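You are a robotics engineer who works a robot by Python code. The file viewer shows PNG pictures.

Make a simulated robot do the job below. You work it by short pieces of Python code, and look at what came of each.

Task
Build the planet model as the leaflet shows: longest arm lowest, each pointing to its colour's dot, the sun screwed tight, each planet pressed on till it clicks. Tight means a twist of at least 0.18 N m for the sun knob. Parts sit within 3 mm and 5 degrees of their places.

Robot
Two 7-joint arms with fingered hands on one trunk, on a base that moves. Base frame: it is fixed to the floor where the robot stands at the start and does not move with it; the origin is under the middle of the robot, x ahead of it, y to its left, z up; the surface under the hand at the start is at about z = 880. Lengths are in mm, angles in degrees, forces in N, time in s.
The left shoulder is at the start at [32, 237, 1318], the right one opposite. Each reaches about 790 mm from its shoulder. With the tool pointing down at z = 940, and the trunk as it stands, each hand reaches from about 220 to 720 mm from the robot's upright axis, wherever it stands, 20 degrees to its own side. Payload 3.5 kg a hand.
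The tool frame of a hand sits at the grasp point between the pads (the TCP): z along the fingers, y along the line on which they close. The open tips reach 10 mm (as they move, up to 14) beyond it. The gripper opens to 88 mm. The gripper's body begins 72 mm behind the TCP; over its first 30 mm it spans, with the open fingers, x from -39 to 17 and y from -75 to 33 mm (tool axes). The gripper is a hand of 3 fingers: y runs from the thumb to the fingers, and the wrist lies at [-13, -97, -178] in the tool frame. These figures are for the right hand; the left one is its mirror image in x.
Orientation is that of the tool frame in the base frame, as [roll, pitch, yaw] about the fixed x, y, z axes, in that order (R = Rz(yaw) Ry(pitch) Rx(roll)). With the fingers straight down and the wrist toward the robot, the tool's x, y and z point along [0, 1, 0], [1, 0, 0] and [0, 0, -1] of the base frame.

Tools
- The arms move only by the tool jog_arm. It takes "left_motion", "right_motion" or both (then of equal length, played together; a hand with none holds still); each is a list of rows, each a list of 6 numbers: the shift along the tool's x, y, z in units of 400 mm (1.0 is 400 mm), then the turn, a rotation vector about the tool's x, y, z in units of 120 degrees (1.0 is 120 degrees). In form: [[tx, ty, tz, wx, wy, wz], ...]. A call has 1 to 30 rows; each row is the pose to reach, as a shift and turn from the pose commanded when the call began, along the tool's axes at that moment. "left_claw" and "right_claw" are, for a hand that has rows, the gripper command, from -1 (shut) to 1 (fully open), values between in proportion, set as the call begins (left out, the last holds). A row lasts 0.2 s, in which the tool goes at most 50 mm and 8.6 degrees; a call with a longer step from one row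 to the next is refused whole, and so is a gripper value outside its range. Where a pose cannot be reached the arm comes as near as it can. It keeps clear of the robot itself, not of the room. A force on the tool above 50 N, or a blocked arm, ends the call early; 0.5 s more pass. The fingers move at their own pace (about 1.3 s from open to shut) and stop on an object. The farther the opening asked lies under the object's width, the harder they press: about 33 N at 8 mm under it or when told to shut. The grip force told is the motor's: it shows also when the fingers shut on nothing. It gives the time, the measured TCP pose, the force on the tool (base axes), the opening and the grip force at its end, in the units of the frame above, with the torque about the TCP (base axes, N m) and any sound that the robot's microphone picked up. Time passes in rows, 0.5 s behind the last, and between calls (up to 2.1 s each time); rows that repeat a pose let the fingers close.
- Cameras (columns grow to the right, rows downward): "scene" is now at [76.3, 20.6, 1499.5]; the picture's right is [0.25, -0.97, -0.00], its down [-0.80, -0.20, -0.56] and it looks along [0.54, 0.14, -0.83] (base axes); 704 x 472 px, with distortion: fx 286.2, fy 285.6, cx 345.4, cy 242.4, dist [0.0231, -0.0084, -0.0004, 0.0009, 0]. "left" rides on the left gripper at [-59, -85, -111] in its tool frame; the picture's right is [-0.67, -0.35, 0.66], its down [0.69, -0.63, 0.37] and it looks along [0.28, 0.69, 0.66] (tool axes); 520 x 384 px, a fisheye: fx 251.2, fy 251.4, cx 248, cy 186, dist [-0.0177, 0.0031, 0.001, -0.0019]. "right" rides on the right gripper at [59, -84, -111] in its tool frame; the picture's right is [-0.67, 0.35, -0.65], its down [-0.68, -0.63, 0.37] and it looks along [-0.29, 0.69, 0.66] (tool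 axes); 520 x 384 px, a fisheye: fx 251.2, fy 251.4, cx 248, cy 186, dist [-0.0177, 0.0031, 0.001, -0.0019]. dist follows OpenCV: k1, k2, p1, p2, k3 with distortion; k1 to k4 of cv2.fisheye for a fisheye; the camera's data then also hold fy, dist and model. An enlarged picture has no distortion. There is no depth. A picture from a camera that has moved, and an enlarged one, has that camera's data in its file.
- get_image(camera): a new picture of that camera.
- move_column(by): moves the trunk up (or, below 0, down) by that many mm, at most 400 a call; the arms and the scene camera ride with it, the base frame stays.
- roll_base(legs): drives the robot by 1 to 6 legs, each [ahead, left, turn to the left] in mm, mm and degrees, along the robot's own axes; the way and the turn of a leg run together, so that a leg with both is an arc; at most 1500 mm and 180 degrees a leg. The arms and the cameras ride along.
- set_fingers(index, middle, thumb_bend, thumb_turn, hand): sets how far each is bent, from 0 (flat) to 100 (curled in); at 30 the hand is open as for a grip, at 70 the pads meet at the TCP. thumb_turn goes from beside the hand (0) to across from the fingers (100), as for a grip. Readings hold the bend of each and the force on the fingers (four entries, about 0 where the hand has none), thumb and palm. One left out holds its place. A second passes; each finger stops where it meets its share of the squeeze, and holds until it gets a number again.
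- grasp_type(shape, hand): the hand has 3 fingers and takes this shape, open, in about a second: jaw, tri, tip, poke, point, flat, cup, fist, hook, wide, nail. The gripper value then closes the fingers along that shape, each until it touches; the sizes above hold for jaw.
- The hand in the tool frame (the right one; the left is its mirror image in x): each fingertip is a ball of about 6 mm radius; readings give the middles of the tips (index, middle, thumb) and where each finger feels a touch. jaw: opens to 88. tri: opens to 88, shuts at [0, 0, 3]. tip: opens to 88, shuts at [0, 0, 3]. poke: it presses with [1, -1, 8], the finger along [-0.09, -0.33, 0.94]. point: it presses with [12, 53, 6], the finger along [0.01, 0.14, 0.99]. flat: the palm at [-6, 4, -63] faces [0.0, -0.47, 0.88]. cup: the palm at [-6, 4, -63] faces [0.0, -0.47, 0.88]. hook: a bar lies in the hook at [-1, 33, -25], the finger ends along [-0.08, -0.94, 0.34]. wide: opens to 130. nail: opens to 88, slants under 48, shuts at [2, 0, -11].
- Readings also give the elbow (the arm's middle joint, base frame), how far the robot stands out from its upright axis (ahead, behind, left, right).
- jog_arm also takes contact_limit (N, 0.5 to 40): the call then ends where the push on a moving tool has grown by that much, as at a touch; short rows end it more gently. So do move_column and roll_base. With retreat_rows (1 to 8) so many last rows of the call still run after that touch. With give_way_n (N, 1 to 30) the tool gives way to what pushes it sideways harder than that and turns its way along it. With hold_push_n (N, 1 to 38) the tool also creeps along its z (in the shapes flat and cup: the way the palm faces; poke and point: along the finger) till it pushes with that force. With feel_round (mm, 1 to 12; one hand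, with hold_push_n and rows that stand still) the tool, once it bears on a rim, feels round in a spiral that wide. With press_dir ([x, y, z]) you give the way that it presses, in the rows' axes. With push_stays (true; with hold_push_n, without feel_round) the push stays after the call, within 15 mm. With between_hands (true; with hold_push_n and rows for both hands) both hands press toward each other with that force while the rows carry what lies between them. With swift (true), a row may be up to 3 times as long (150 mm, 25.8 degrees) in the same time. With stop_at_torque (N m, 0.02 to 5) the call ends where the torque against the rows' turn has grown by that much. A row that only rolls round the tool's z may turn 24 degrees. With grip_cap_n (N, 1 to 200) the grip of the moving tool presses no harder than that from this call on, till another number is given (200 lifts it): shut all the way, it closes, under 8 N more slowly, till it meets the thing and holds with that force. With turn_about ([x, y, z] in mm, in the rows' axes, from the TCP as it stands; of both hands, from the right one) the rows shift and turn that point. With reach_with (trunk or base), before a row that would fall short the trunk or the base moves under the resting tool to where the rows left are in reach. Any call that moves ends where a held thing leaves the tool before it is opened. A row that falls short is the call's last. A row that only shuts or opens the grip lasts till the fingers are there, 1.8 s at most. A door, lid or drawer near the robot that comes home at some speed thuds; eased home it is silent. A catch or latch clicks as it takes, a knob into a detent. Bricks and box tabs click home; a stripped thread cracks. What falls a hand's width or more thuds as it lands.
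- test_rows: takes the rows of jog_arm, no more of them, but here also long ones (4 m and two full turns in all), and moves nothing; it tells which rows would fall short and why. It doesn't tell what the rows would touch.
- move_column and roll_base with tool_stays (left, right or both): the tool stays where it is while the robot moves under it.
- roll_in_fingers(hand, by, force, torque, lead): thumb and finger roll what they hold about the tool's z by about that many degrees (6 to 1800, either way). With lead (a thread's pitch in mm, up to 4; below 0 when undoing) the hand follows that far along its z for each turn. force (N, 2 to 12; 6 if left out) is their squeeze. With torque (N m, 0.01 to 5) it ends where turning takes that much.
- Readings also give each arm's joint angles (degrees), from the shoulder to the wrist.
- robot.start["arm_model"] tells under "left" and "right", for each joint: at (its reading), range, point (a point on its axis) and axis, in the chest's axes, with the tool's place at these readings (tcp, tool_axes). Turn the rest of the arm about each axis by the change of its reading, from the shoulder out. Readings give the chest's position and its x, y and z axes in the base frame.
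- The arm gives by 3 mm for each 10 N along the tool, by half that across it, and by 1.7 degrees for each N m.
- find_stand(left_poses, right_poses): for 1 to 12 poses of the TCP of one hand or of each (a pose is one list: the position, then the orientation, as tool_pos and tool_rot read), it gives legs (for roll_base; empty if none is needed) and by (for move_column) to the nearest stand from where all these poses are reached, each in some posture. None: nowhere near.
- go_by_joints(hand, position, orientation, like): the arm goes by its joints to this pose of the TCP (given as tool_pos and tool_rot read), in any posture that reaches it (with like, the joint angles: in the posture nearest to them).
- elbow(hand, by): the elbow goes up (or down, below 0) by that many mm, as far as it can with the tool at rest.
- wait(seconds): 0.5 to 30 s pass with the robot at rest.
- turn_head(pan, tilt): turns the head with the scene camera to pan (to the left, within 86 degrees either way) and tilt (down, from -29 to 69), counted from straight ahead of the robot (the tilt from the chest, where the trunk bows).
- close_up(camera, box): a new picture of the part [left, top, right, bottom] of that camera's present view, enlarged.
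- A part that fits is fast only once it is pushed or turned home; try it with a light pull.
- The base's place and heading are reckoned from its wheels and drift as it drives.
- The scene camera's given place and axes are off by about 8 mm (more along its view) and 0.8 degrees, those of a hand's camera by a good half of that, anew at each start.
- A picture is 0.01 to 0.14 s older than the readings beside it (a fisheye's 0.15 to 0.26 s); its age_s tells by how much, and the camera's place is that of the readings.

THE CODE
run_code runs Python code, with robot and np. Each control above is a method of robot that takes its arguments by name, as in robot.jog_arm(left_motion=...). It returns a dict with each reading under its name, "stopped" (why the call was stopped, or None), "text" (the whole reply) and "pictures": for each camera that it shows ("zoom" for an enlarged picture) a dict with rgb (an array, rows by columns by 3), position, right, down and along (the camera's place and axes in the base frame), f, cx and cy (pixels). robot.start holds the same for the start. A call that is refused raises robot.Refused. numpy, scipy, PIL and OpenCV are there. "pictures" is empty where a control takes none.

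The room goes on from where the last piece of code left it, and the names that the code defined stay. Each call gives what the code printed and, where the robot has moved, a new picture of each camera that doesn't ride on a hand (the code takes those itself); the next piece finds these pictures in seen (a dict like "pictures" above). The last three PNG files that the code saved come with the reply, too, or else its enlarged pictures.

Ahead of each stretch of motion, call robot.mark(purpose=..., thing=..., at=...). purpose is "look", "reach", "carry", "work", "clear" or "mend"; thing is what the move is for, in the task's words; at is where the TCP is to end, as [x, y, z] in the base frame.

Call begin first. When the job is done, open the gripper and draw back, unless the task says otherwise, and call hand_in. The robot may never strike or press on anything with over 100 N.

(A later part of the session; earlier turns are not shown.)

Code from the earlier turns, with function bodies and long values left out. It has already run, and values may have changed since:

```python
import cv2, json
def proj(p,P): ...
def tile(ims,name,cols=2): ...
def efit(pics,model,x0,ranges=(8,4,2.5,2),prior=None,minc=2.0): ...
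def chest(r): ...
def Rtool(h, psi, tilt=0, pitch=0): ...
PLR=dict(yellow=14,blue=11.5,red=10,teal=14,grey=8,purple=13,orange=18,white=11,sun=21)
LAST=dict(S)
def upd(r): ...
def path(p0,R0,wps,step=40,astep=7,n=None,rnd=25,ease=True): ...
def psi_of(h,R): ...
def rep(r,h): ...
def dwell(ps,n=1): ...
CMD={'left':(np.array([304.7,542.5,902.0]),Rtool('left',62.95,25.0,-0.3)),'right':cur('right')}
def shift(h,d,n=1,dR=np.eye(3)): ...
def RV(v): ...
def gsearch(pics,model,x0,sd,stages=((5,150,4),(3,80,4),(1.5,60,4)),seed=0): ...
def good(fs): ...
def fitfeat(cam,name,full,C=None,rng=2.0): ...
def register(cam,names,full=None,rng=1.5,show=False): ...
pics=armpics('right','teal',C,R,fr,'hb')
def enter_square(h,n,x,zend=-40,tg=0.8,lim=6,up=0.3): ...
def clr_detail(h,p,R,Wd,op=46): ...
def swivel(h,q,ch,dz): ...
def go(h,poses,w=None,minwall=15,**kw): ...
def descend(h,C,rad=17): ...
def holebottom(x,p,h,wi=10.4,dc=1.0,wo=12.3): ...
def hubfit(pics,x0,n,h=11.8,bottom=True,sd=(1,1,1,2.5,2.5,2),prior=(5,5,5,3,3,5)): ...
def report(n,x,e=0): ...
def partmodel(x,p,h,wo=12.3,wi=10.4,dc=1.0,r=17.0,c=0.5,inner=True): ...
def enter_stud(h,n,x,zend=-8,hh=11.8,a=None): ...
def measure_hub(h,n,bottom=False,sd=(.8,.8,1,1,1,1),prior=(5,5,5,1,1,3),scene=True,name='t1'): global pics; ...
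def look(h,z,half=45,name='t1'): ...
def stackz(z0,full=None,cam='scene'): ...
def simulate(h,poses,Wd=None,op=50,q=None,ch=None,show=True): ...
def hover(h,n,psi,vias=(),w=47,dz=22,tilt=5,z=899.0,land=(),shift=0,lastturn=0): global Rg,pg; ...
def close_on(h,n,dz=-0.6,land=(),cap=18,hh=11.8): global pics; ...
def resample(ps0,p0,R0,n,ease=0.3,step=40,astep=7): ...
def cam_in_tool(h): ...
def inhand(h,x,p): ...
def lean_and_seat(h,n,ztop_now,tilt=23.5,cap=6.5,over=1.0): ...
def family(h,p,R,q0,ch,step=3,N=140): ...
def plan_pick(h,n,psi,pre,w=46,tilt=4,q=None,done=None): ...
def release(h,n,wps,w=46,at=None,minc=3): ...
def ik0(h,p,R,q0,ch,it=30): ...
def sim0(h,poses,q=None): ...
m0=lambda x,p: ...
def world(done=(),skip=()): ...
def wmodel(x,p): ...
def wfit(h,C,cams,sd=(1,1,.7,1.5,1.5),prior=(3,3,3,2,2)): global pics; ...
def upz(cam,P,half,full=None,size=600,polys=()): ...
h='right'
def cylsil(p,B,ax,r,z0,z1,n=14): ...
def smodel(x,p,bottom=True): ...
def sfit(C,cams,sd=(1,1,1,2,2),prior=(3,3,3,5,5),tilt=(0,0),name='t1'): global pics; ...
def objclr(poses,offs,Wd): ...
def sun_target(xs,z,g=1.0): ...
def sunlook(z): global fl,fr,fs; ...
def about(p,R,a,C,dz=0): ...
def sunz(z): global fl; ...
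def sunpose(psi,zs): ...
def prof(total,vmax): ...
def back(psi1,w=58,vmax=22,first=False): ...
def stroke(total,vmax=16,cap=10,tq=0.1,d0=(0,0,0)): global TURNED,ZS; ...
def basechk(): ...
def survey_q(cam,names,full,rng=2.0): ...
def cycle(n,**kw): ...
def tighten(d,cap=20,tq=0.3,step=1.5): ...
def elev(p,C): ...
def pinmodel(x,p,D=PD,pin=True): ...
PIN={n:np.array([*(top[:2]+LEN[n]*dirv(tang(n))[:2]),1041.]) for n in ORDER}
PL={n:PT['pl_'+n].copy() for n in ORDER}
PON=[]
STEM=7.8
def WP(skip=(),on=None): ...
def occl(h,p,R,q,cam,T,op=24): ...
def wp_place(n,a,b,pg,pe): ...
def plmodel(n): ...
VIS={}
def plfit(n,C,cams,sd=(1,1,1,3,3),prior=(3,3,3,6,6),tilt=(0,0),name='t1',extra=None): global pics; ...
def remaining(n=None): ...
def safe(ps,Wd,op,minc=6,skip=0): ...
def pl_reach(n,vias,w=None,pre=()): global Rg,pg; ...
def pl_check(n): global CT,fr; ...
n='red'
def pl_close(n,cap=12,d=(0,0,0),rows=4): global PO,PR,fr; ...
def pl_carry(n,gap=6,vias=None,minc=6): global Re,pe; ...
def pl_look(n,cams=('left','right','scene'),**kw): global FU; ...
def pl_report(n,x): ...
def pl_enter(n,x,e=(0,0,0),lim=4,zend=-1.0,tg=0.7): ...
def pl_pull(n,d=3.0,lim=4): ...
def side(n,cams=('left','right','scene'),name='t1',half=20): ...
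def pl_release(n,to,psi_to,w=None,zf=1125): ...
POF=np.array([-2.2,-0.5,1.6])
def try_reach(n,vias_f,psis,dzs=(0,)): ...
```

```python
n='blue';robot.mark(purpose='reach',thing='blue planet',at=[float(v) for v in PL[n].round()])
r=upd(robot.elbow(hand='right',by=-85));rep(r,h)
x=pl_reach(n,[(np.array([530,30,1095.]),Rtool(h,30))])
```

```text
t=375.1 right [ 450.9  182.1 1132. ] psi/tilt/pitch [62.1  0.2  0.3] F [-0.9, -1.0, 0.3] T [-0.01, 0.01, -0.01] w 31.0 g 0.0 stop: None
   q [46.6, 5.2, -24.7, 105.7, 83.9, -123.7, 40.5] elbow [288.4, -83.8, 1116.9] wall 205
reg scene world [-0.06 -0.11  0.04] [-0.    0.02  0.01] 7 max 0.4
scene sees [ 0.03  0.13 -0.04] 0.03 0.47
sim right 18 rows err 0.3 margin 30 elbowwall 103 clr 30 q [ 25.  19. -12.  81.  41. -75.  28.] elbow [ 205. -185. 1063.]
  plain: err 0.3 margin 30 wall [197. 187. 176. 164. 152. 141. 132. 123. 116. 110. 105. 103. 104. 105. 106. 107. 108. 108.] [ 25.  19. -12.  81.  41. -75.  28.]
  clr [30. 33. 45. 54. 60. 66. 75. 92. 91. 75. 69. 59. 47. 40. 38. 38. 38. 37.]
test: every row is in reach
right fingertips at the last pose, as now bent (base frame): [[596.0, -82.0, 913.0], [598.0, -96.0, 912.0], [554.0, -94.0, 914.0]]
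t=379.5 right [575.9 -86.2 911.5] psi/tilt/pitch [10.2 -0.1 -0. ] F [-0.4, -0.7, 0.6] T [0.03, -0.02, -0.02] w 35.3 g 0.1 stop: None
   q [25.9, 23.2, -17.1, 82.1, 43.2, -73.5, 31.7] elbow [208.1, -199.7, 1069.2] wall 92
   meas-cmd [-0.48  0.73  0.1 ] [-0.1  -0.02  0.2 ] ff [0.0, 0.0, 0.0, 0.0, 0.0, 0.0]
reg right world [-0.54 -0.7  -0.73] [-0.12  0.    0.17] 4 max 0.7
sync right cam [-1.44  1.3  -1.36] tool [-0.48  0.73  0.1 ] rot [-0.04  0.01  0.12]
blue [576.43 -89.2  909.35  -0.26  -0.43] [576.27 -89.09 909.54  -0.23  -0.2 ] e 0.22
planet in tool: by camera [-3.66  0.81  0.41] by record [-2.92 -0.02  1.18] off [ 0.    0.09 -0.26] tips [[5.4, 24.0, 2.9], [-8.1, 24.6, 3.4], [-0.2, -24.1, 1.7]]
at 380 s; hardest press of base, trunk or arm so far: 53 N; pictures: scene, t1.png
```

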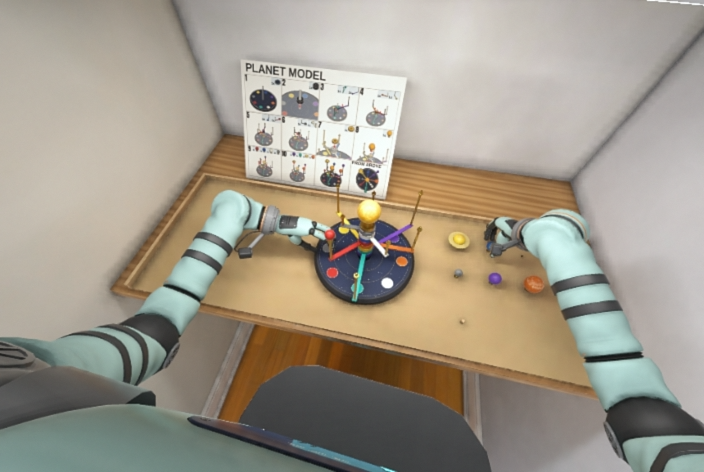

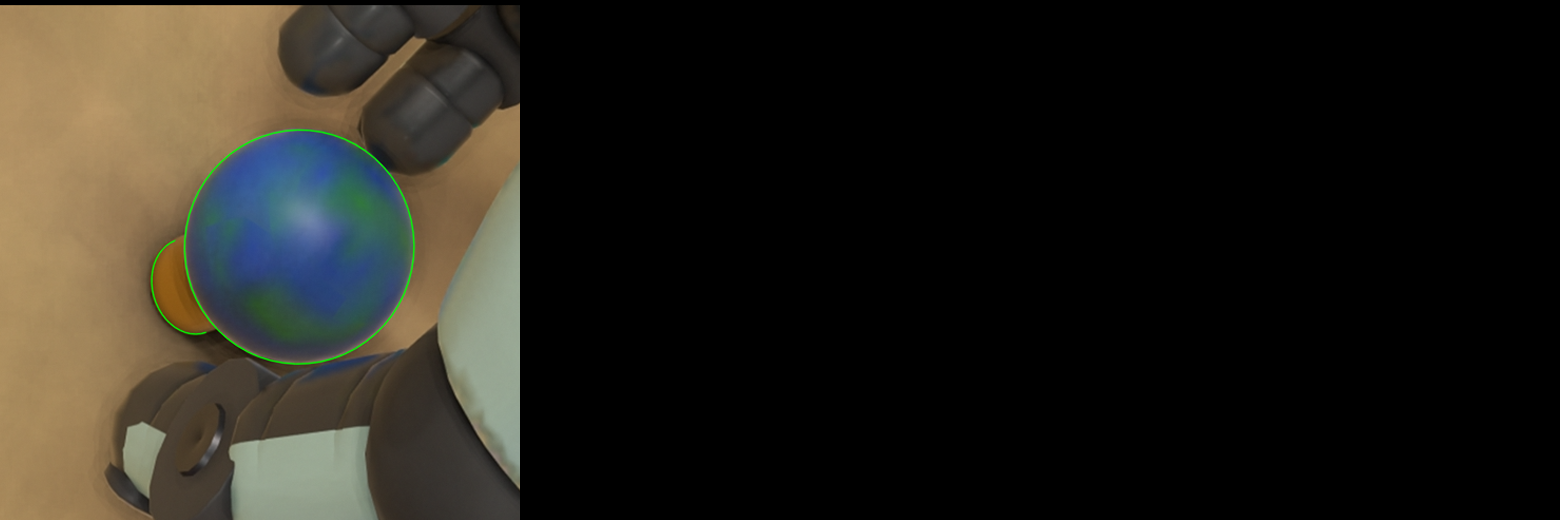

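```python
def corr(n,g=0.7):
    pc,Rc=CMD[h];c=0.5*CT+0.5*Rc.T@(PL[n]-pc);return Rc@(c-POF)*g
x=pl_close(n,12,corr(n))
```

```text
t=381.0 right [578.1 -87.4 911.1] psi/tilt/pitch [10.2 -0.1 -0. ] F [-1.4, -0.3, 0.1] T [0.01, -0.02, -0.03] w 18.0 g 8.4 stop: None
   q [26.1, 23.3, -17.1, 81.7, 43.3, -73.3, 31.4] elbow [210.4, -201.7, 1073.0] wall 90
   meas-cmd [ 1.58 -0.46 -0.44] [-0.08 -0.02  0.13] ff [2.3, 2.9, 0.0, 0.0, 6.7, 0.0]
[[4.2, 13.7, 3.0], [-10.6, 12.9, 3.0], [0.1, -17.5, 2.6]] [[3.8, 9.7, 1.6], [-8.0, 9.7, 3.3], [-0.1, -11.8, 2.3]]
reg right world [-0.21  0.3  -1.07] [-0.05 -0.07  0.15] 3 max 0.7
sync right cam [-0.25  1.2  -1.28] tool [ 1.58 -0.46 -0.44] rot [-0.01  0.01  0.05]
blue [574.2  -89.34 911.2    8.69  -4.8 ] [574.74 -89.29 910.79   7.83  -4.16] e 0.26
moved [-1.52 -0.1   1.  ] in tool [-2.17 -2.49  0.3 ] [-3.25 -2.01 -0.63]
at 381 s; hardest press of base, trunk or arm so far: 53 N; pictures: scene, t1.png
```

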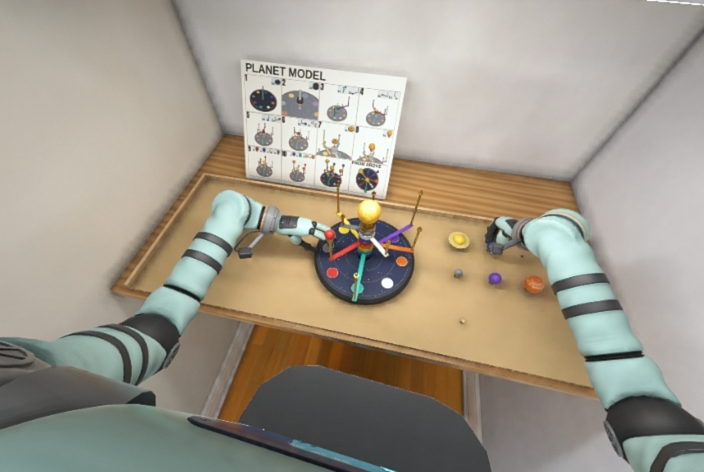

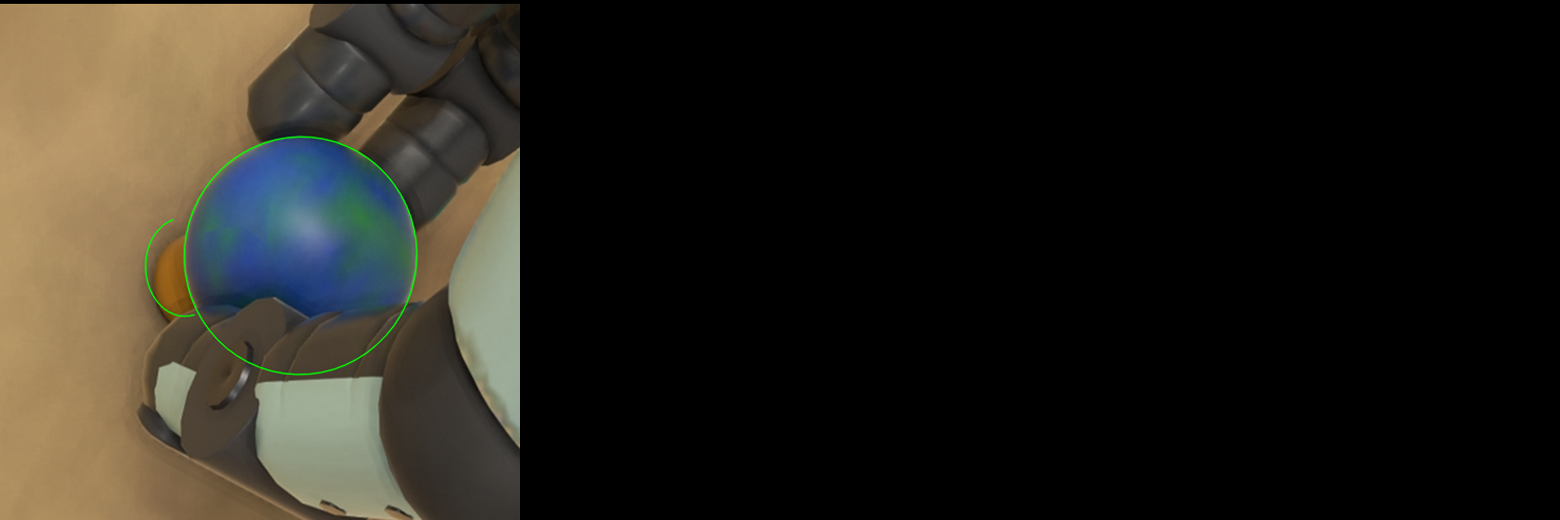

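```python
PO=np.array([-2.5,-1.4,2.5])
r=pl_carry(n,gap=5);x=pl_look(n,cams=('right','scene'),sd=(1.5,1.5,2,2,2),prior=(3,3,3,3,3))
```

```text
held [ 41.  41.  44.  53.  65.  72.  82. 102.  87.  63.  44.  46.  66.  65.  45.  23.   7.   4.]
sim right 18 rows err 0.2 margin 26 elbowwall 84 clr 19 q [ 59.   3. -25.  66.  81. -97.  -2.] elbow [ 322.  -57. 1169.]
  plain: err 0.2 margin 26 wall [ 92.  91.  89.  86.  84.  86.  90.  96. 105. 121. 140. 162. 184. 204. 216. 224. 230. 230.] [ 59.   3. -25.  66.  81. -97.  -2.]
  clr [37. 37. 39. 50. 66. 75. 88. 97. 75. 52. 44. 54. 72. 67. 52. 33. 21. 19.]
test: every row is in reach
right fingertips at the last pose, as now bent (base frame): [[549.0, 224.0, 1075.0], [563.0, 220.0, 1075.0], [546.0, 193.0, 1076.0]]
t=385.5 right [ 550.1  209.7 1076.2] psi/tilt/pitch [74.8  0.3  0.1] F [0.4, -0.5, -0.4] T [0.01, 0.05, -0.01] w 17.2 g 8.7 stop: None
   q [62.9, 11.4, -38.3, 67.5, 89.6, -86.7, 0.0] elbow [338.7, -85.8, 1195.4] wall 201
   meas-cmd [ 0.55 -0.56 -0.75] [ 0.2   0.28 -0.2 ] ff [4.0, 4.9, 0.0, 0.0, 7.5, 0.0]
reg right world [-0.73 -0.36 -1.47] [-0.06 -0.09  0.14] 4 max 0.4
reg scene world [-0.06 -0.12  0.03] [-0.01  0.02  0.01] 7 max 0.3
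sync right cam [-0.15 -0.74 -1.25] tool [ 0.55 -0.56 -0.75] rot [ 0.16  0.31 -0.24]
blue [ 552.32  207.92 1075.78    9.21    0.68] [ 552.35  208.08 1075.63    8.96    0.3 ] e 0.24
centre [ 0.74 -0.18 33.88] bottom [ 0.64  2.89 14.42] tilt [8.96 0.3 ] in tool [-3.17 -1.2   1.01]
at 386 s; hardest press of base, trunk or arm so far: 53 N; pictures: scene, t1.png
```

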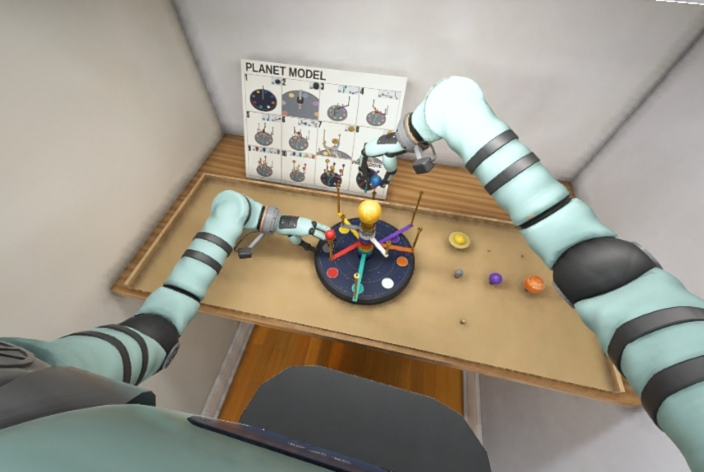

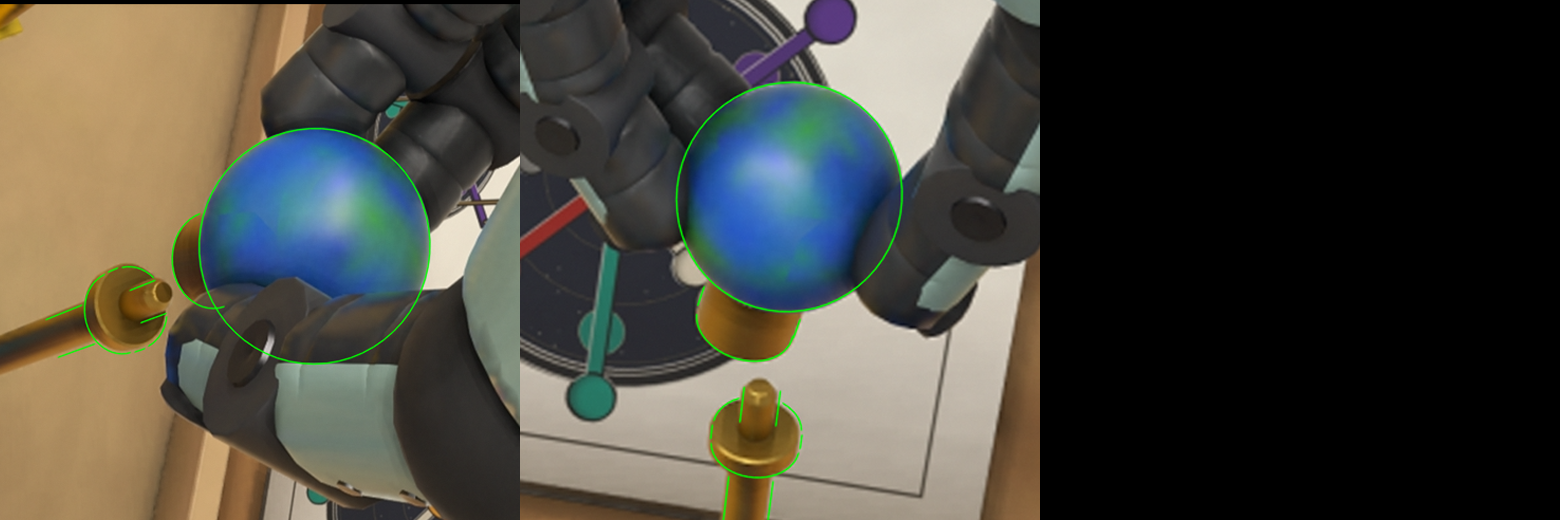

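```python
def pl_enter(n,x,e=(0,0,0),lim=6,zend=-1.6,tg=0.9,**kw):
    global PO
    pc,Rc=CMD[h];H=PLR[n]+STEM;C=x[:3]-np.array(e);ax=RV([x[3],x[4],0])[:,2];B=C-ax*H;PO=Rc.T@(C-pc)
    v=np.array([-x[3]*tg,-x[4]*tg,0]);dR=RV(v);z0=max(9.8,min(B[2]-PIN[n][2],10.5));pt=PIN[n]+[0,0,z0]+dR@(pc-B);Rt=dR@Rc
    k=max(1,int(np.ceil(np.linalg.norm(v)/4)));k=max(k,2 if np.linalg.norm(pt-pc)>3 else 1)
    pre=[(pc+(pt-pc)*t+[0,0,0.5*(1-t)*t*4],RV(v*t)@Rc) for t in np.arange(1,k)/k]
    zs=[z0,z0-0.8]+list(np.arange(z0-2.2,zend+0.7,-1.6))+[zend]
    ps=pre+[(pt+[0,0,z-z0],Rt) for z in zs]
    q,o=simulate(h,ps,WP([n]),op=2*PLR[n] if n!='yellow' else 40,show=False);print('clr',o[:,3].min().round(1))
    r=go(h,ps,contact_limit=lim,**kw);print('now at',(CMD[h][0]-pt)[2]+z0);r['snap']='heard' in r['text'];return r
r=pl_enter(n,x,e=(0.15,-0.45,-0.7));side(n,('right','scene'))
```

```text
clr 8.6
t=388.3 right [ 550.8  207.7 1066.8] psi/tilt/pitch [74.68 -2.42 -7.69] F [-0.1, 0.3, 3.5] T [-0.03, -0.04, -0.01] w 17.4 g 12.5 stop: stopped in row 11 (right hand): the force on the tool changed by as much as was asked; the commanded pose now lies on the row's line, as far along as the tool got
   q [66.3, 9.6, -42.2, 64.1, 87.8, -90.8, 3.3] elbow [343.8, -72.2, 1208.1] wall 214
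   meas-cmd [ 1.78 -1.81 -0.  ] [-0.02 -0.13 -0.08] ff [5.3, 6.6, 0.1, 0.0, 11.5, 0.0]
now at 5.268643257391204
at 388 s; hardest press of base, trunk or arm so far: 53 N; pictures: scene, t1.png
```

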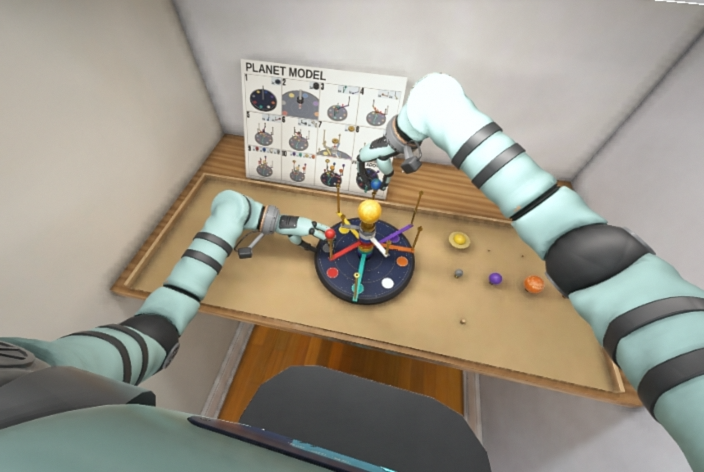

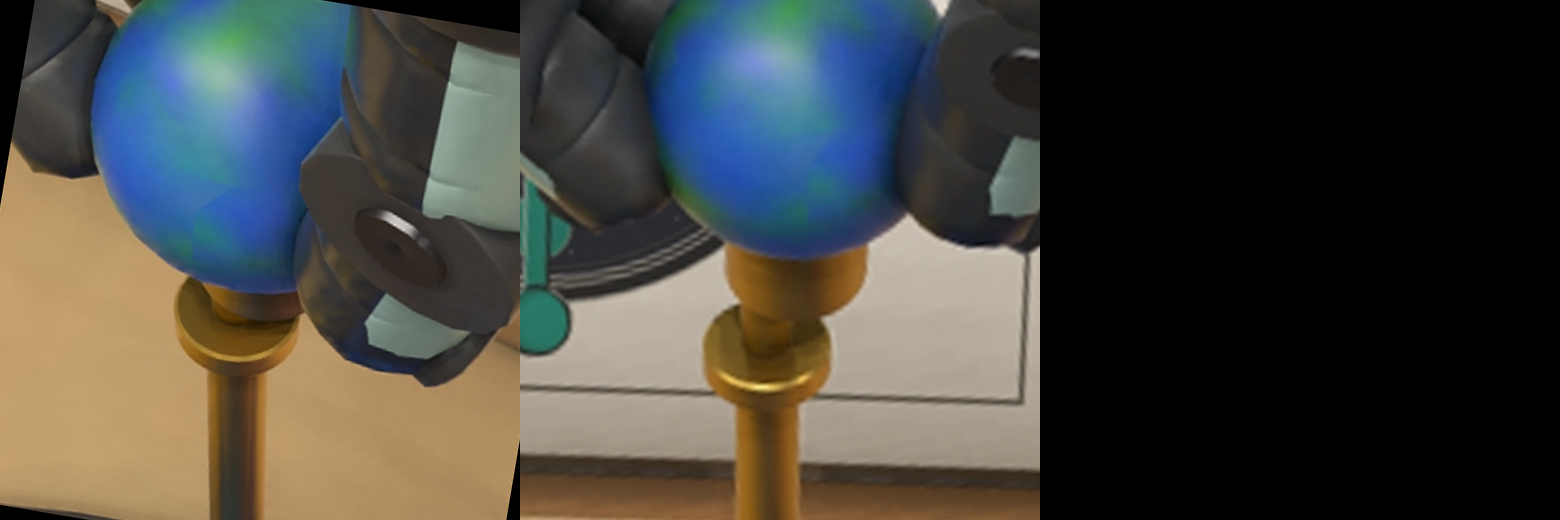

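```python
x=pl_look(n,cams=('right','scene'),sd=(1.5,1.5,2,4,4),prior=(3,3,3,6,6))
def pinfit(n,ps_):
    m=lambda x,p:pinmodel(x,p,pin=False);x,e=efit(ps_,m,PIN[n],ranges=(5,3,2),prior=[2,2,0.2]);print('pin',x-PIN[n],e);return x
pinfit(n,pics)
```

```text
reg right world [ 0.1  -1.09 -1.09] [-0.14  0.04  0.04] 7 max 2.4
reg scene world [-0.02 -0.09 -0.01] [-0.    0.02  0.01] 7 max 0.2
sync right cam [-0.43 -1.61 -1.29] tool [ 1.78 -1.81 -0.  ] rot [-0.04 -0.16 -0.13]
blue [ 550.69  206.02 1067.88    1.63    6.95] [ 551.2   206.35 1067.22    0.77    7.14] e 0.34
centre [-0.41 -1.91 25.47] bottom [-2.85 -1.65  5.92] tilt [0.77 7.14] in tool [-2.65 -2.1  -0.24]
pin [ 0.14  0.73 -0.84] 0.21240299313836253
at 388 s; hardest press of base, trunk or arm so far: 53 N; pictures: t1.png
```

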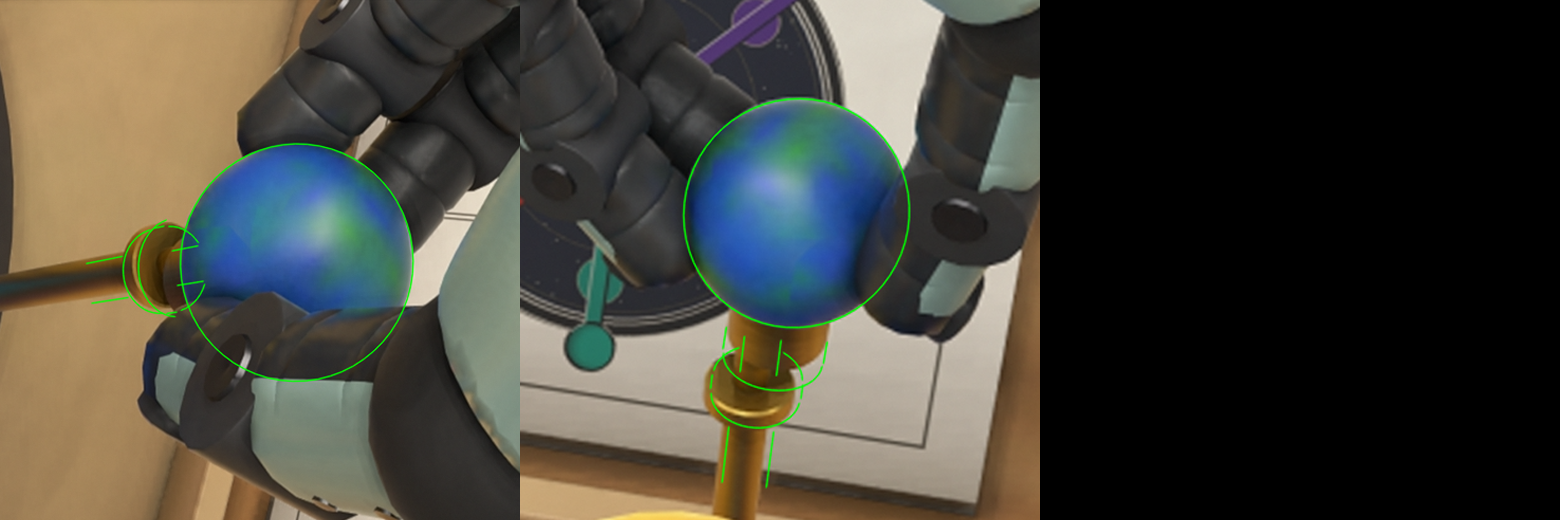

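```python
robot.mark(purpose='mend',thing='blue planet',at=[float(v) for v in (CMD[h][0]+[0,2,-5]).round()])
pc,Rc=CMD[h]
r=go(h,dwell([(pc+[0,0.3,3.5],Rc),(pc+[0,1.7,5.5],Rc)],2))
x=pl_look(n,cams=('right','scene'),sd=(1.,1.,1.5,3,3),prior=(3,3,3,6,6));pinfit(n,pics)
```

```text
t=389.3 right [ 550.   210.1 1070.5] psi/tilt/pitch [74.68 -2.42 -7.69] F [-0.2, 0.2, 0.7] T [-0.03, -0.01, 0.03] w 17.4 g 11.7 stop: None
   q [66.7, 9.6, -42.3, 64.3, 88.1, -91.1, 4.0] elbow [343.5, -70.5, 1208.5] wall 216
   meas-cmd [ 0.81 -0.6  -1.59] [-0.01 -0.08 -0.04] ff [5.6, 6.6, 0.0, 0.0, 10.6, 0.0]
reg right world [-1.92 -1.59 -1.45] [-0.15 -0.25  0.17] 4 max 2.3
reg scene world [-0.08 -0.12  0.04] [-0.01  0.02  0.01] 7 max 0.4
sync right cam [-0.48 -0.51 -3.21] tool [ 0.81 -0.6  -1.59] rot [-0.11 -0.03 -0.1 ]
blue [ 551.36  208.67 1069.53    0.82   -5.06] [ 551.58  208.77 1069.27    0.28   -4.66] e 0.46
centre [-0.03  0.52 27.52] bottom [1.57 0.61 7.89] tilt [ 0.28 -4.66] in tool [-2.65 -0.79  2.31]
pin [-0.69  0.37  0.27] 0.2681832350785549
at 389 s; hardest press of base, trunk or arm so far: 53 N; pictures: scene, t1.png
```

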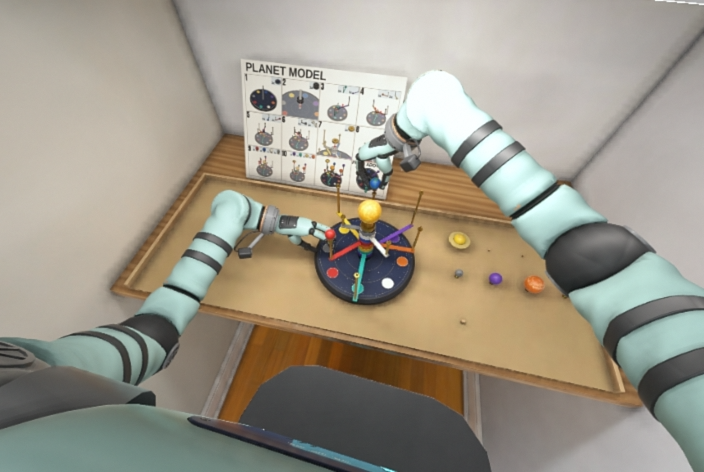

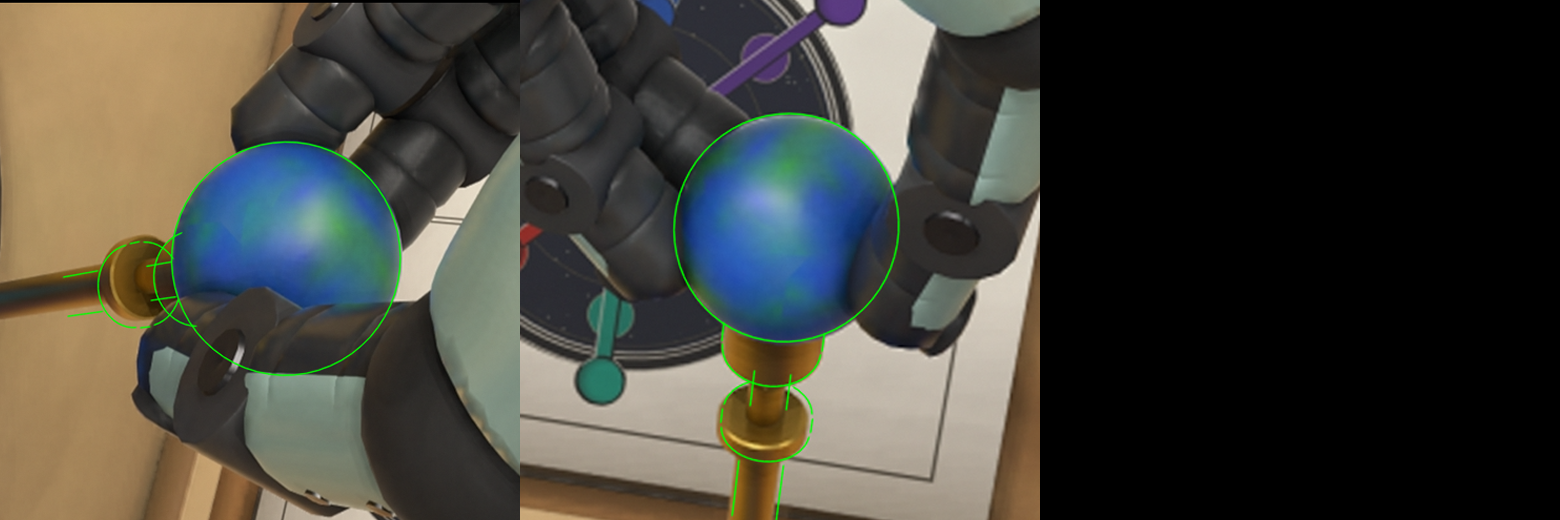

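```python
def pinlock(n,p,prior=(1.2,1.2,0.8),pin=False):
    """shift picture p's camera so that the pin sits where it is known to be"""
    m=lambda x,p:pinmodel(x,p,pin=pin);x,s=gsearch([p],m,PIN[n],[0.7,0.7,0.05],stages=((3,60,3),(1.5,60,4)));x,e=efit([p],m,x,ranges=(3,2),prior=[2,2,0.05])
    d=x-PIN[n];v=PIN[n]-p['position'];v/=np.linalg.norm(v);d=d-v*(d@v)
    print('pinlock',p['cam'],d,'e %.2f'%e);p['position']=p['position']-d;return d
def plrefit(n,C,pp,sd=(1,1,1,3,3),prior=(3,3,3,6,6),tilt=(0,0),name='t1',half=None):
    VIS.clear();m=plmodel(n);r=PLR[n];half=half or r+13
    for p in pp: m([*C,*tilt],p)
    x,s=max([gsearch(pp,m,[*C,*tilt],sd,seed=k) for k in range(2)],key=lambda a:a[1]);x2,e=efit(pp,m,x,ranges=(3,2),prior=prior);print(n,x,x2,'e %.2f'%e)
    ims=[]
    for p in pp:
        T=x2[:3]-[0,0,r+2];uv=proj(p,np.array([T,T+[0,0,10],T+np.array(p['right'])]));d=uv[1]-uv[0];a=np.degrees(np.arctan2(d[0],-d[1]));sc=260/(half*np.linalg.norm(uv[2]-uv[0]))
        M=cv2.getRotationMatrix2D(tuple(map(float,uv[0])),float(a),float(sc));M[:,2]+=260-uv[0];im=cv2.warpAffine(p['rgb'],M,(520,520),flags=cv2.INTER_CUBIC);ims.append(im.copy())
        for l in m(x2,p)+pinmodel(PIN[n],p):
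            u=proj(p,l)@M[:,:2].T+M[:,2];cv2.polylines(im,[np.round(u*16).astype(np.int32)],False,(0,255,0),1,cv2.LINE_AA,4)
        ims.append(im)
    tile(ims[1::2]+ims[0::2],name,len(pp));pl_report(n,x2);return x2
for p in pics: pinlock(n,p)
x=plrefit(n,x[:3],pics,tilt=x[3:5],sd=(.5,.5,.5,2,2),half=20)
```

```text
pinlock right [-0.14  0.83  0.18] e 0.25
pinlock scene [0.81 0.5  0.84] e 0.25
blue [ 552.91  208.27 1066.63    1.67   -4.87] [ 552.89  208.35 1066.41    0.61   -3.91] e 0.30
centre [ 1.29  0.09 24.66] bottom [2.63 0.3  5.01] tilt [ 0.61 -3.91] in tool [-3.91 -0.46  5.21]
at 389 s; hardest press of base, trunk or arm so far: 53 N; pictures: t1.png
```

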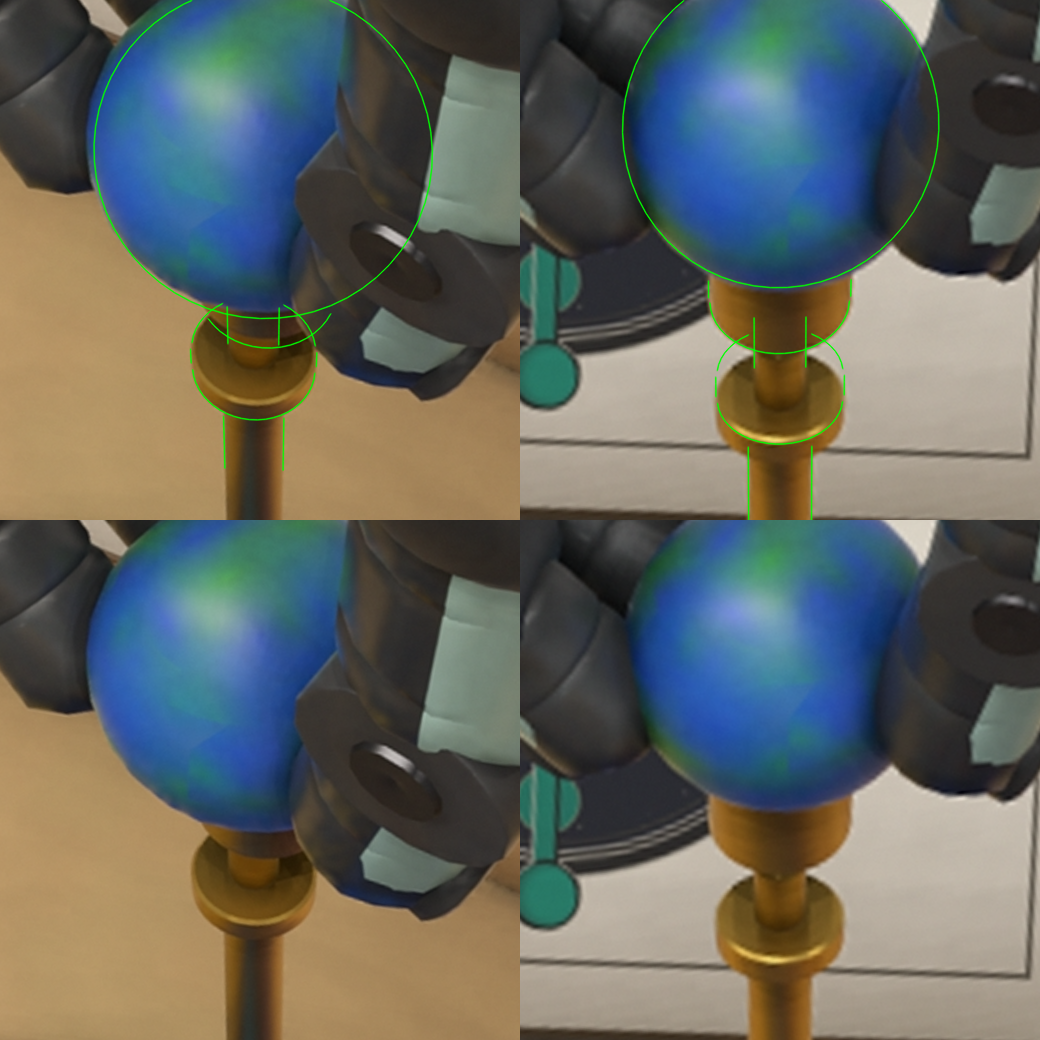

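```python
pics[1]['position']=pics[1]['position']+[0.81,0.5,0.84];PIN[n][1]+=0.4;pics[0]['position']=pics[0]['position']+[0,0.4,0]
x=plrefit(n,PIN[n]+[0,0.2,28],pics,tilt=(0.3,-5),sd=(.5,.5,.5,1.5,1.5),half=20,name='t2')
B=x[:3]-RV([x[3],x[4],0])[:,2]*(PLR[n]+STEM)-PIN[n]
assert abs(B[0]-1.8)<0.8 and abs(B[1]-0.3)<0.6
robot.mark(purpose='work',thing='blue planet',at=[float(v) for v in (CMD[h][0]-[0,0,10]).round()])
r=pl_enter(n,x,e=(0,-0.2,-0.5),tg=0.8);side(n,('right','scene'))
```

```text
blue [ 551.96  208.55 1068.79    1.47   -4.4 ] [ 551.99  208.59 1068.78    0.82   -4.46] e 0.28
centre [ 0.39 -0.07 27.03] bottom [1.92 0.21 7.4 ] tilt [ 0.82 -4.46] in tool [-3.08 -0.79  2.82]
clr 9.0
t=391.4 right [ 549.7  209.6 1061.7] psi/tilt/pitch [75.05  0.91 -9.4 ] F [1.3, 0.5, 1.3] T [-0.03, -0.04, -0.01] w 17.3 g 12.2 stop: None
   q [68.1, 7.7, -41.8, 58.3, 90.9, -92.3, 2.2] elbow [344.0, -62.8, 1214.3] wall 224
    ['heard: snap']
   meas-cmd [ 1.04 -0.78 -0.35] [-0.11 -0.02 -0.13] ff [5.1, 7.3, 0.1, 0.1, 11.0, 0.1]
now at -1.6000000000000902
at 391 s; hardest press of base, trunk or arm so far: 53 N; pictures: scene, t2.png, t1.png
```

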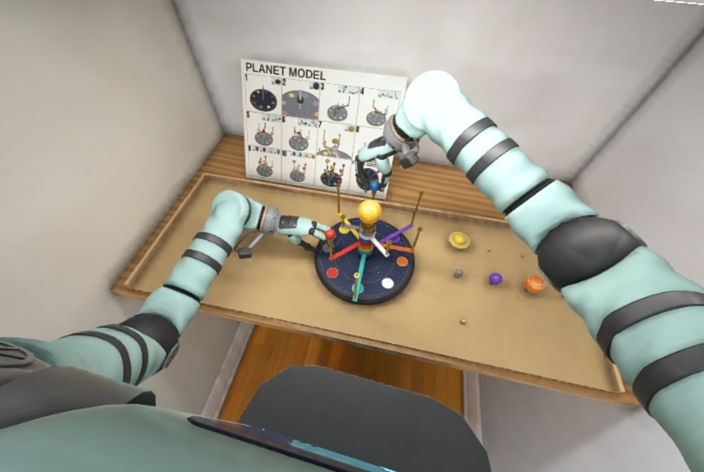

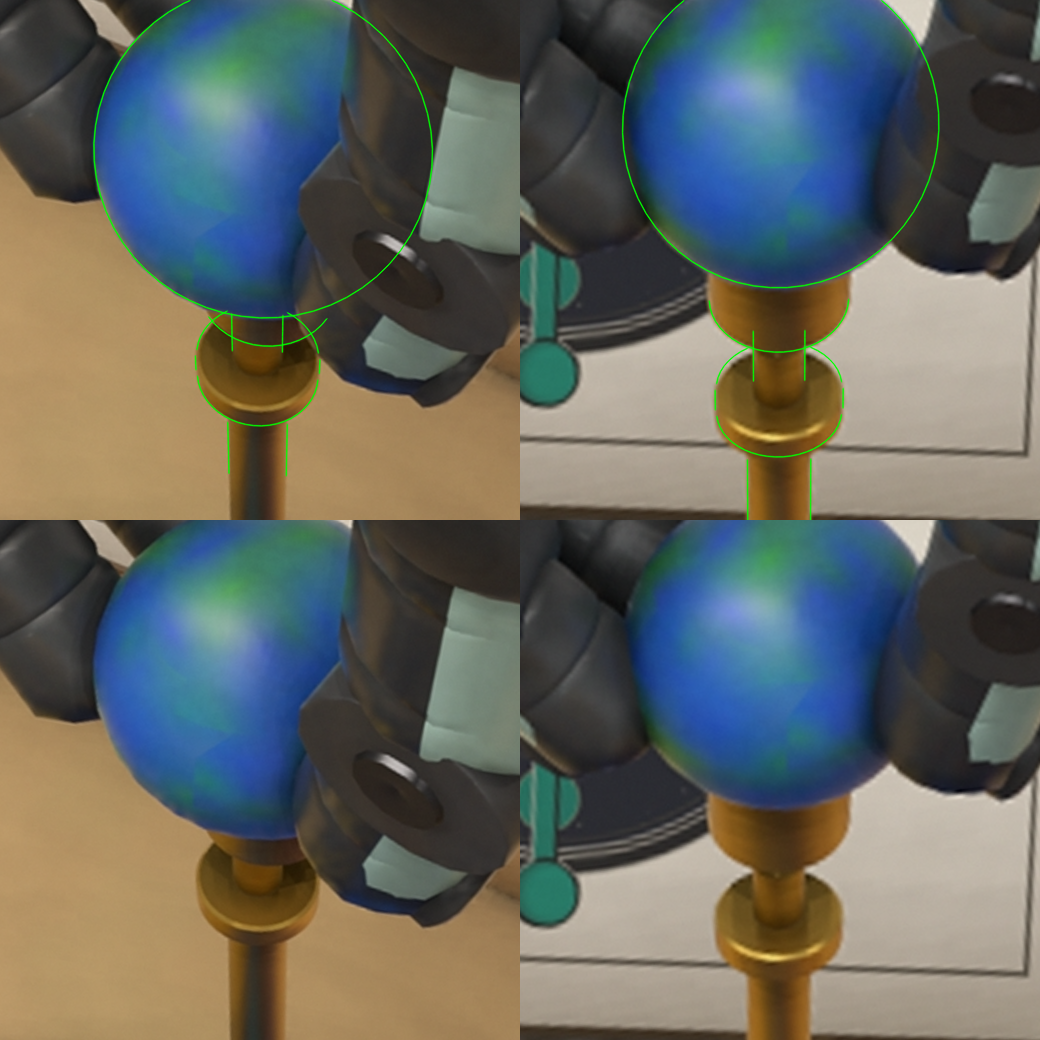

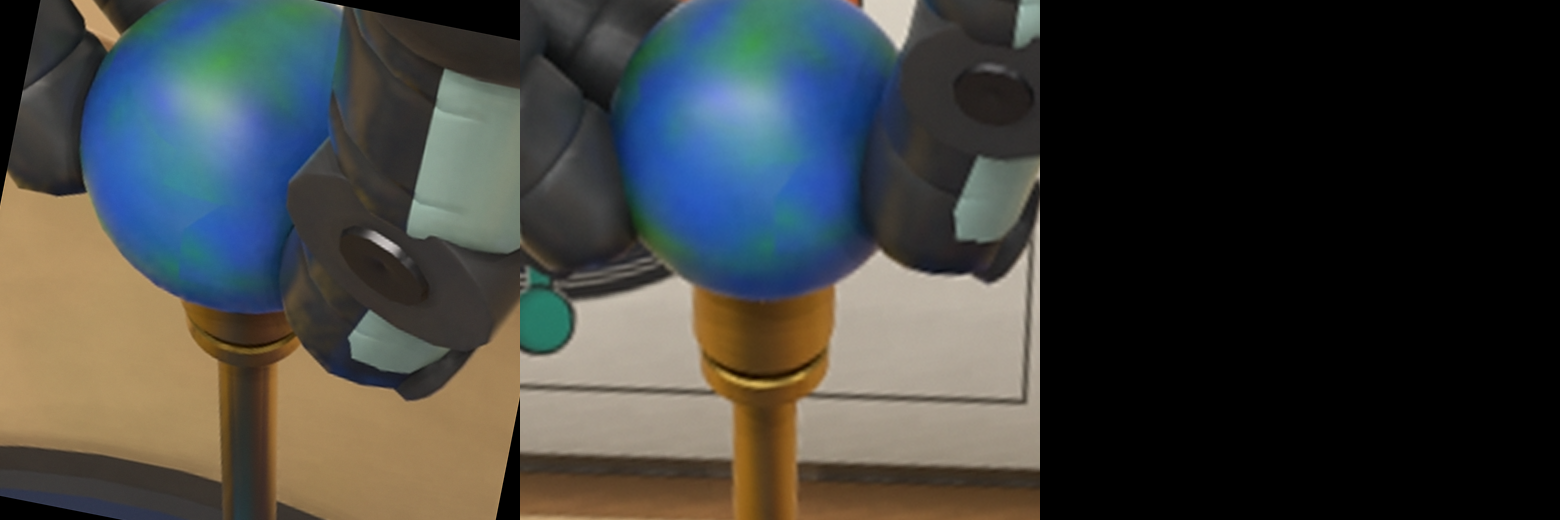

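```python
r=pl_pull(n,2.7);side(n,('right','scene'))
```

```text
t=392.5 right [ 549.7  210.9 1064. ] psi/tilt/pitch [75.23  0.81 -9.4 ] F [-0.2, -1.4, -3.4] T [-0.05, 0.01, 0.01] w 16.3 g 11.7 stop: None
   q [68.1, 7.8, -41.8, 58.8, 91.1, -92.7, 2.8] elbow [345.0, -61.7, 1214.0] wall 225
   meas-cmd [ 1.04  0.52 -0.75] [-0.13 -0.11  0.07] ff [5.4, 6.4, 0.1, 0.0, 9.9, 0.0]
['left_mean force: [-0.04, -0.04, 0.18]', 'right_mean force: [-0.37, -0.23, -2.96]']
at 393 s; hardest press of base, trunk or arm so far: 53 N; pictures: scene, t1.png
```

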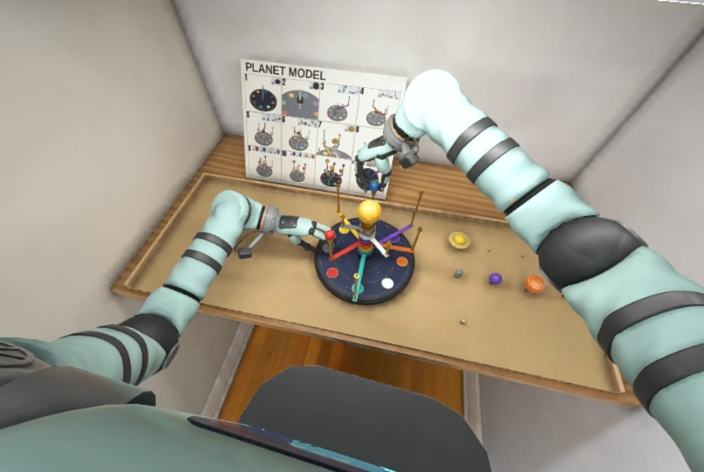

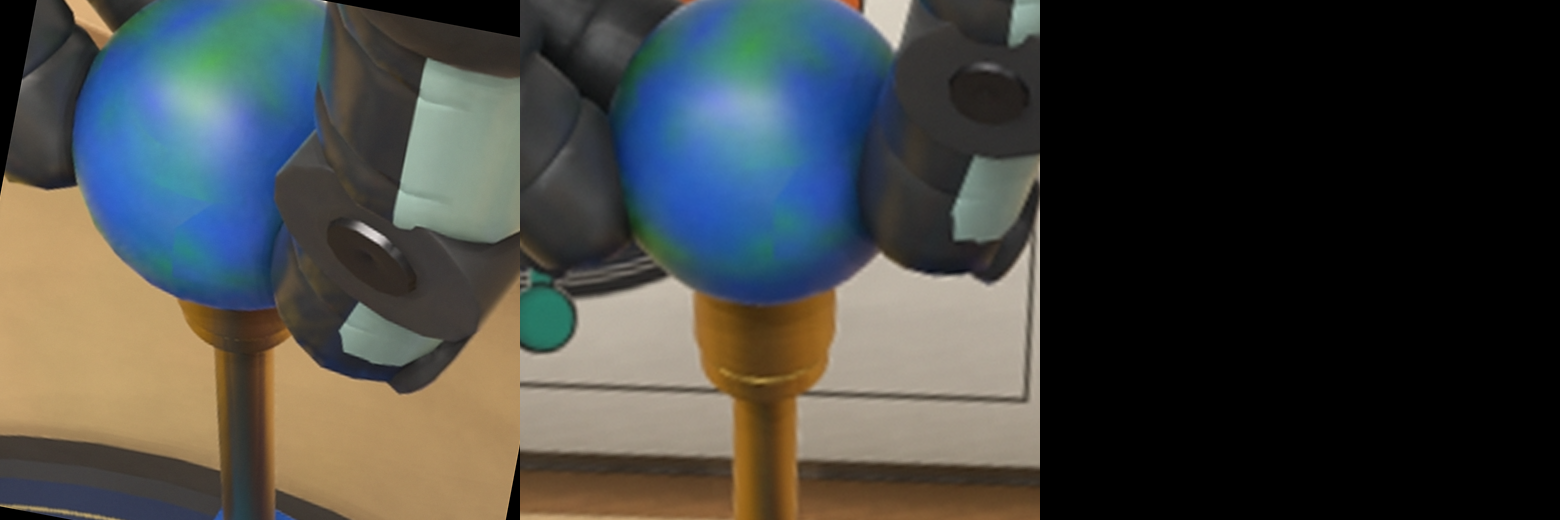

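```python
POF=np.array([-2.4,-0.8,2.3])
r=pl_release('blue',[545,130,1122],55,zf=1115)
n='white'
try_reach(n,lambda a:[(np.array([520,-60,1075.]),Rtool(h,a+15))],(-10,-30),(-100,-130,-150))
```

```text
sim right 7 rows err 0.3 margin 31 elbowwall 123 clr 4 q [ 59.  25. -37.  89.  86. -93.  29.] elbow [ 331. -164. 1195.]
  plain: err 0.3 margin 31 wall [228. 226. 223. 193. 162. 137. 123.] [ 59.  25. -37.  89.  86. -93.  29.]
  clr [ 4.  8. 25. 28. 36. 49. 60.]
test: every row is in reach
right fingertips at the last pose, as now bent (base frame): [[548.0, 142.0, 1119.0], [559.0, 134.0, 1119.0], [536.0, 116.0, 1120.0]]
t=395.4 right [ 546.4  128.8 1118.9] psi/tilt/pitch [55.1 -0.1 -0. ] F [-0.1, -0.3, 0.5] T [0.04, 0.01, 0.03] w 33.9 g 0.2 stop: None
   q [58.9, 25.8, -37.7, 89.6, 86.2, -92.5, 29.0] elbow [332.6, -165.6, 1193.9] wall 121
   meas-cmd [ 1.4 -1.2 -3.1] [-0.06 -0.08  0.1 ] ff [0.1, 0.0, 0.0, 0.0, 0.1, 0.1]
swivel -100 q [  48.   -7.   -0.   89.   67. -127.   19.] elbow [ 284.  -31. 1122.] wall 258 margin 16
-100 -10 wall 100 margin 17 clr 38
-100 -30 wall 98 margin 17 clr 36
swivel -130 q [  48.   -7.   -0.   89.   67. -127.   19.] elbow [ 284.  -31. 1122.] wall 258 margin 16
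-130 -10 wall 100 margin 17 clr 38
-130 -30 wall 98 margin 17 clr 36
swivel -150 q [  48.   -7.   -0.   89.   67. -127.   19.] elbow [ 284.  -31. 1122.] wall 258 margin 16
-150 -10 wall 100 margin 17 clr 38
-150 -30 wall 98 margin 17 clr 36
at 395 s; hardest press of base, trunk or arm so far: 53 N; pictures: scene
```

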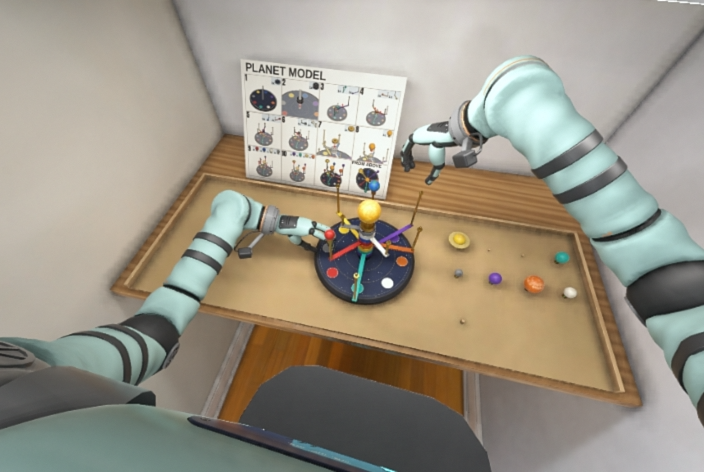

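```python
robot.mark(purpose='reach',thing='white planet',at=[float(v) for v in PL[n].round()])
r=upd(robot.elbow(hand='right',by=-68));rep(r,h)
x=pl_reach(n,[(np.array([520,-60,1075.]),Rtool(h,10))])
```

```text
t=396.4 right [ 546.  130. 1120.] psi/tilt/pitch [55.1  0.3 -0.1] F [0.7, 0.0, -1.0] T [-0.03, -0.01, 0.0] w 33.9 g 0.0 stop: None
   q [49.4, 3.3, -11.1, 88.9, 74.7, -118.8, 23.9] elbow [298.4, -76.9, 1131.9] wall 211
reg scene world [-0.08 -0.24 -0.05] [-0.02  0.04  0.01] 7 max 0.4
scene sees [-4.84 -1.77 -1.89] 9.00 0.13
sim right 20 rows err 0.2 margin 27 elbowwall 70 clr 38 q [  8.  23.   8.  96.  41. -81.  31.] elbow [ 114. -219. 1041.]
  plain: err 0.2 margin 27 wall [206. 196. 185. 173. 161. 150. 140. 126. 111.  99.  88.  79.  72.  70.  72.  74.  75.  76.  77.  77.] [  8.  23.   8.  96.  41. -81.  31.]
  clr [ 59.  52.  53.  63.  85. 114. 139. 126. 109.  85.  69.  62.  64.  61.  52.  47.  43.  40.  38.  38.]
test: every row is in reach
right fingertips at the last pose, as now bent (base frame): [[519.0, -246.0, 909.0], [516.0, -261.0, 909.0], [472.0, -242.0, 909.0]]
t=401.4 right [ 497.2 -246.2  909.4] psi/tilt/pitch [-9.9  0.1  0.1] F [-0.6, -0.9, -0.4] T [0.02, 0.0, 0.01] w 33.9 g 0.1 stop: None
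   q [7.5, 28.8, 1.6, 96.0, 42.4, -78.2, 36.7] elbow [110.0, -243.3, 1053.2] wall 53
   meas-cmd [ 3.25  0.27 -2.05] [ 0.08 -0.12  0.1 ] ff [0.0, 0.1, 0.1, 0.0, 0.1, 0.1]
reg right world [-0.18 -0.59 -0.03] [-0.07  0.03  0.05] 4 max 0.5
sync right cam [ 1.65  0.84 -2.02] tool [ 3.25  0.27 -2.05] rot [ 0.04 -0.07  0.07]
white [ 493.19 -249.03  908.73   -0.62    0.43] [ 493.15 -249.09  908.63   -0.47    0.41] e 0.21
planet in tool: by camera [-3.7  -1.72  0.8 ] by record [-2.99 -2.14  1.08] off [ 0.4  -0.39 -0.52] tips [[5.2, 23.6, 3.8], [-10.2, 22.5, 3.1], [-0.4, -25.0, 2.6]]
at 401 s; hardest press of base, trunk or arm so far: 53 N; pictures: scene, t1.png
```

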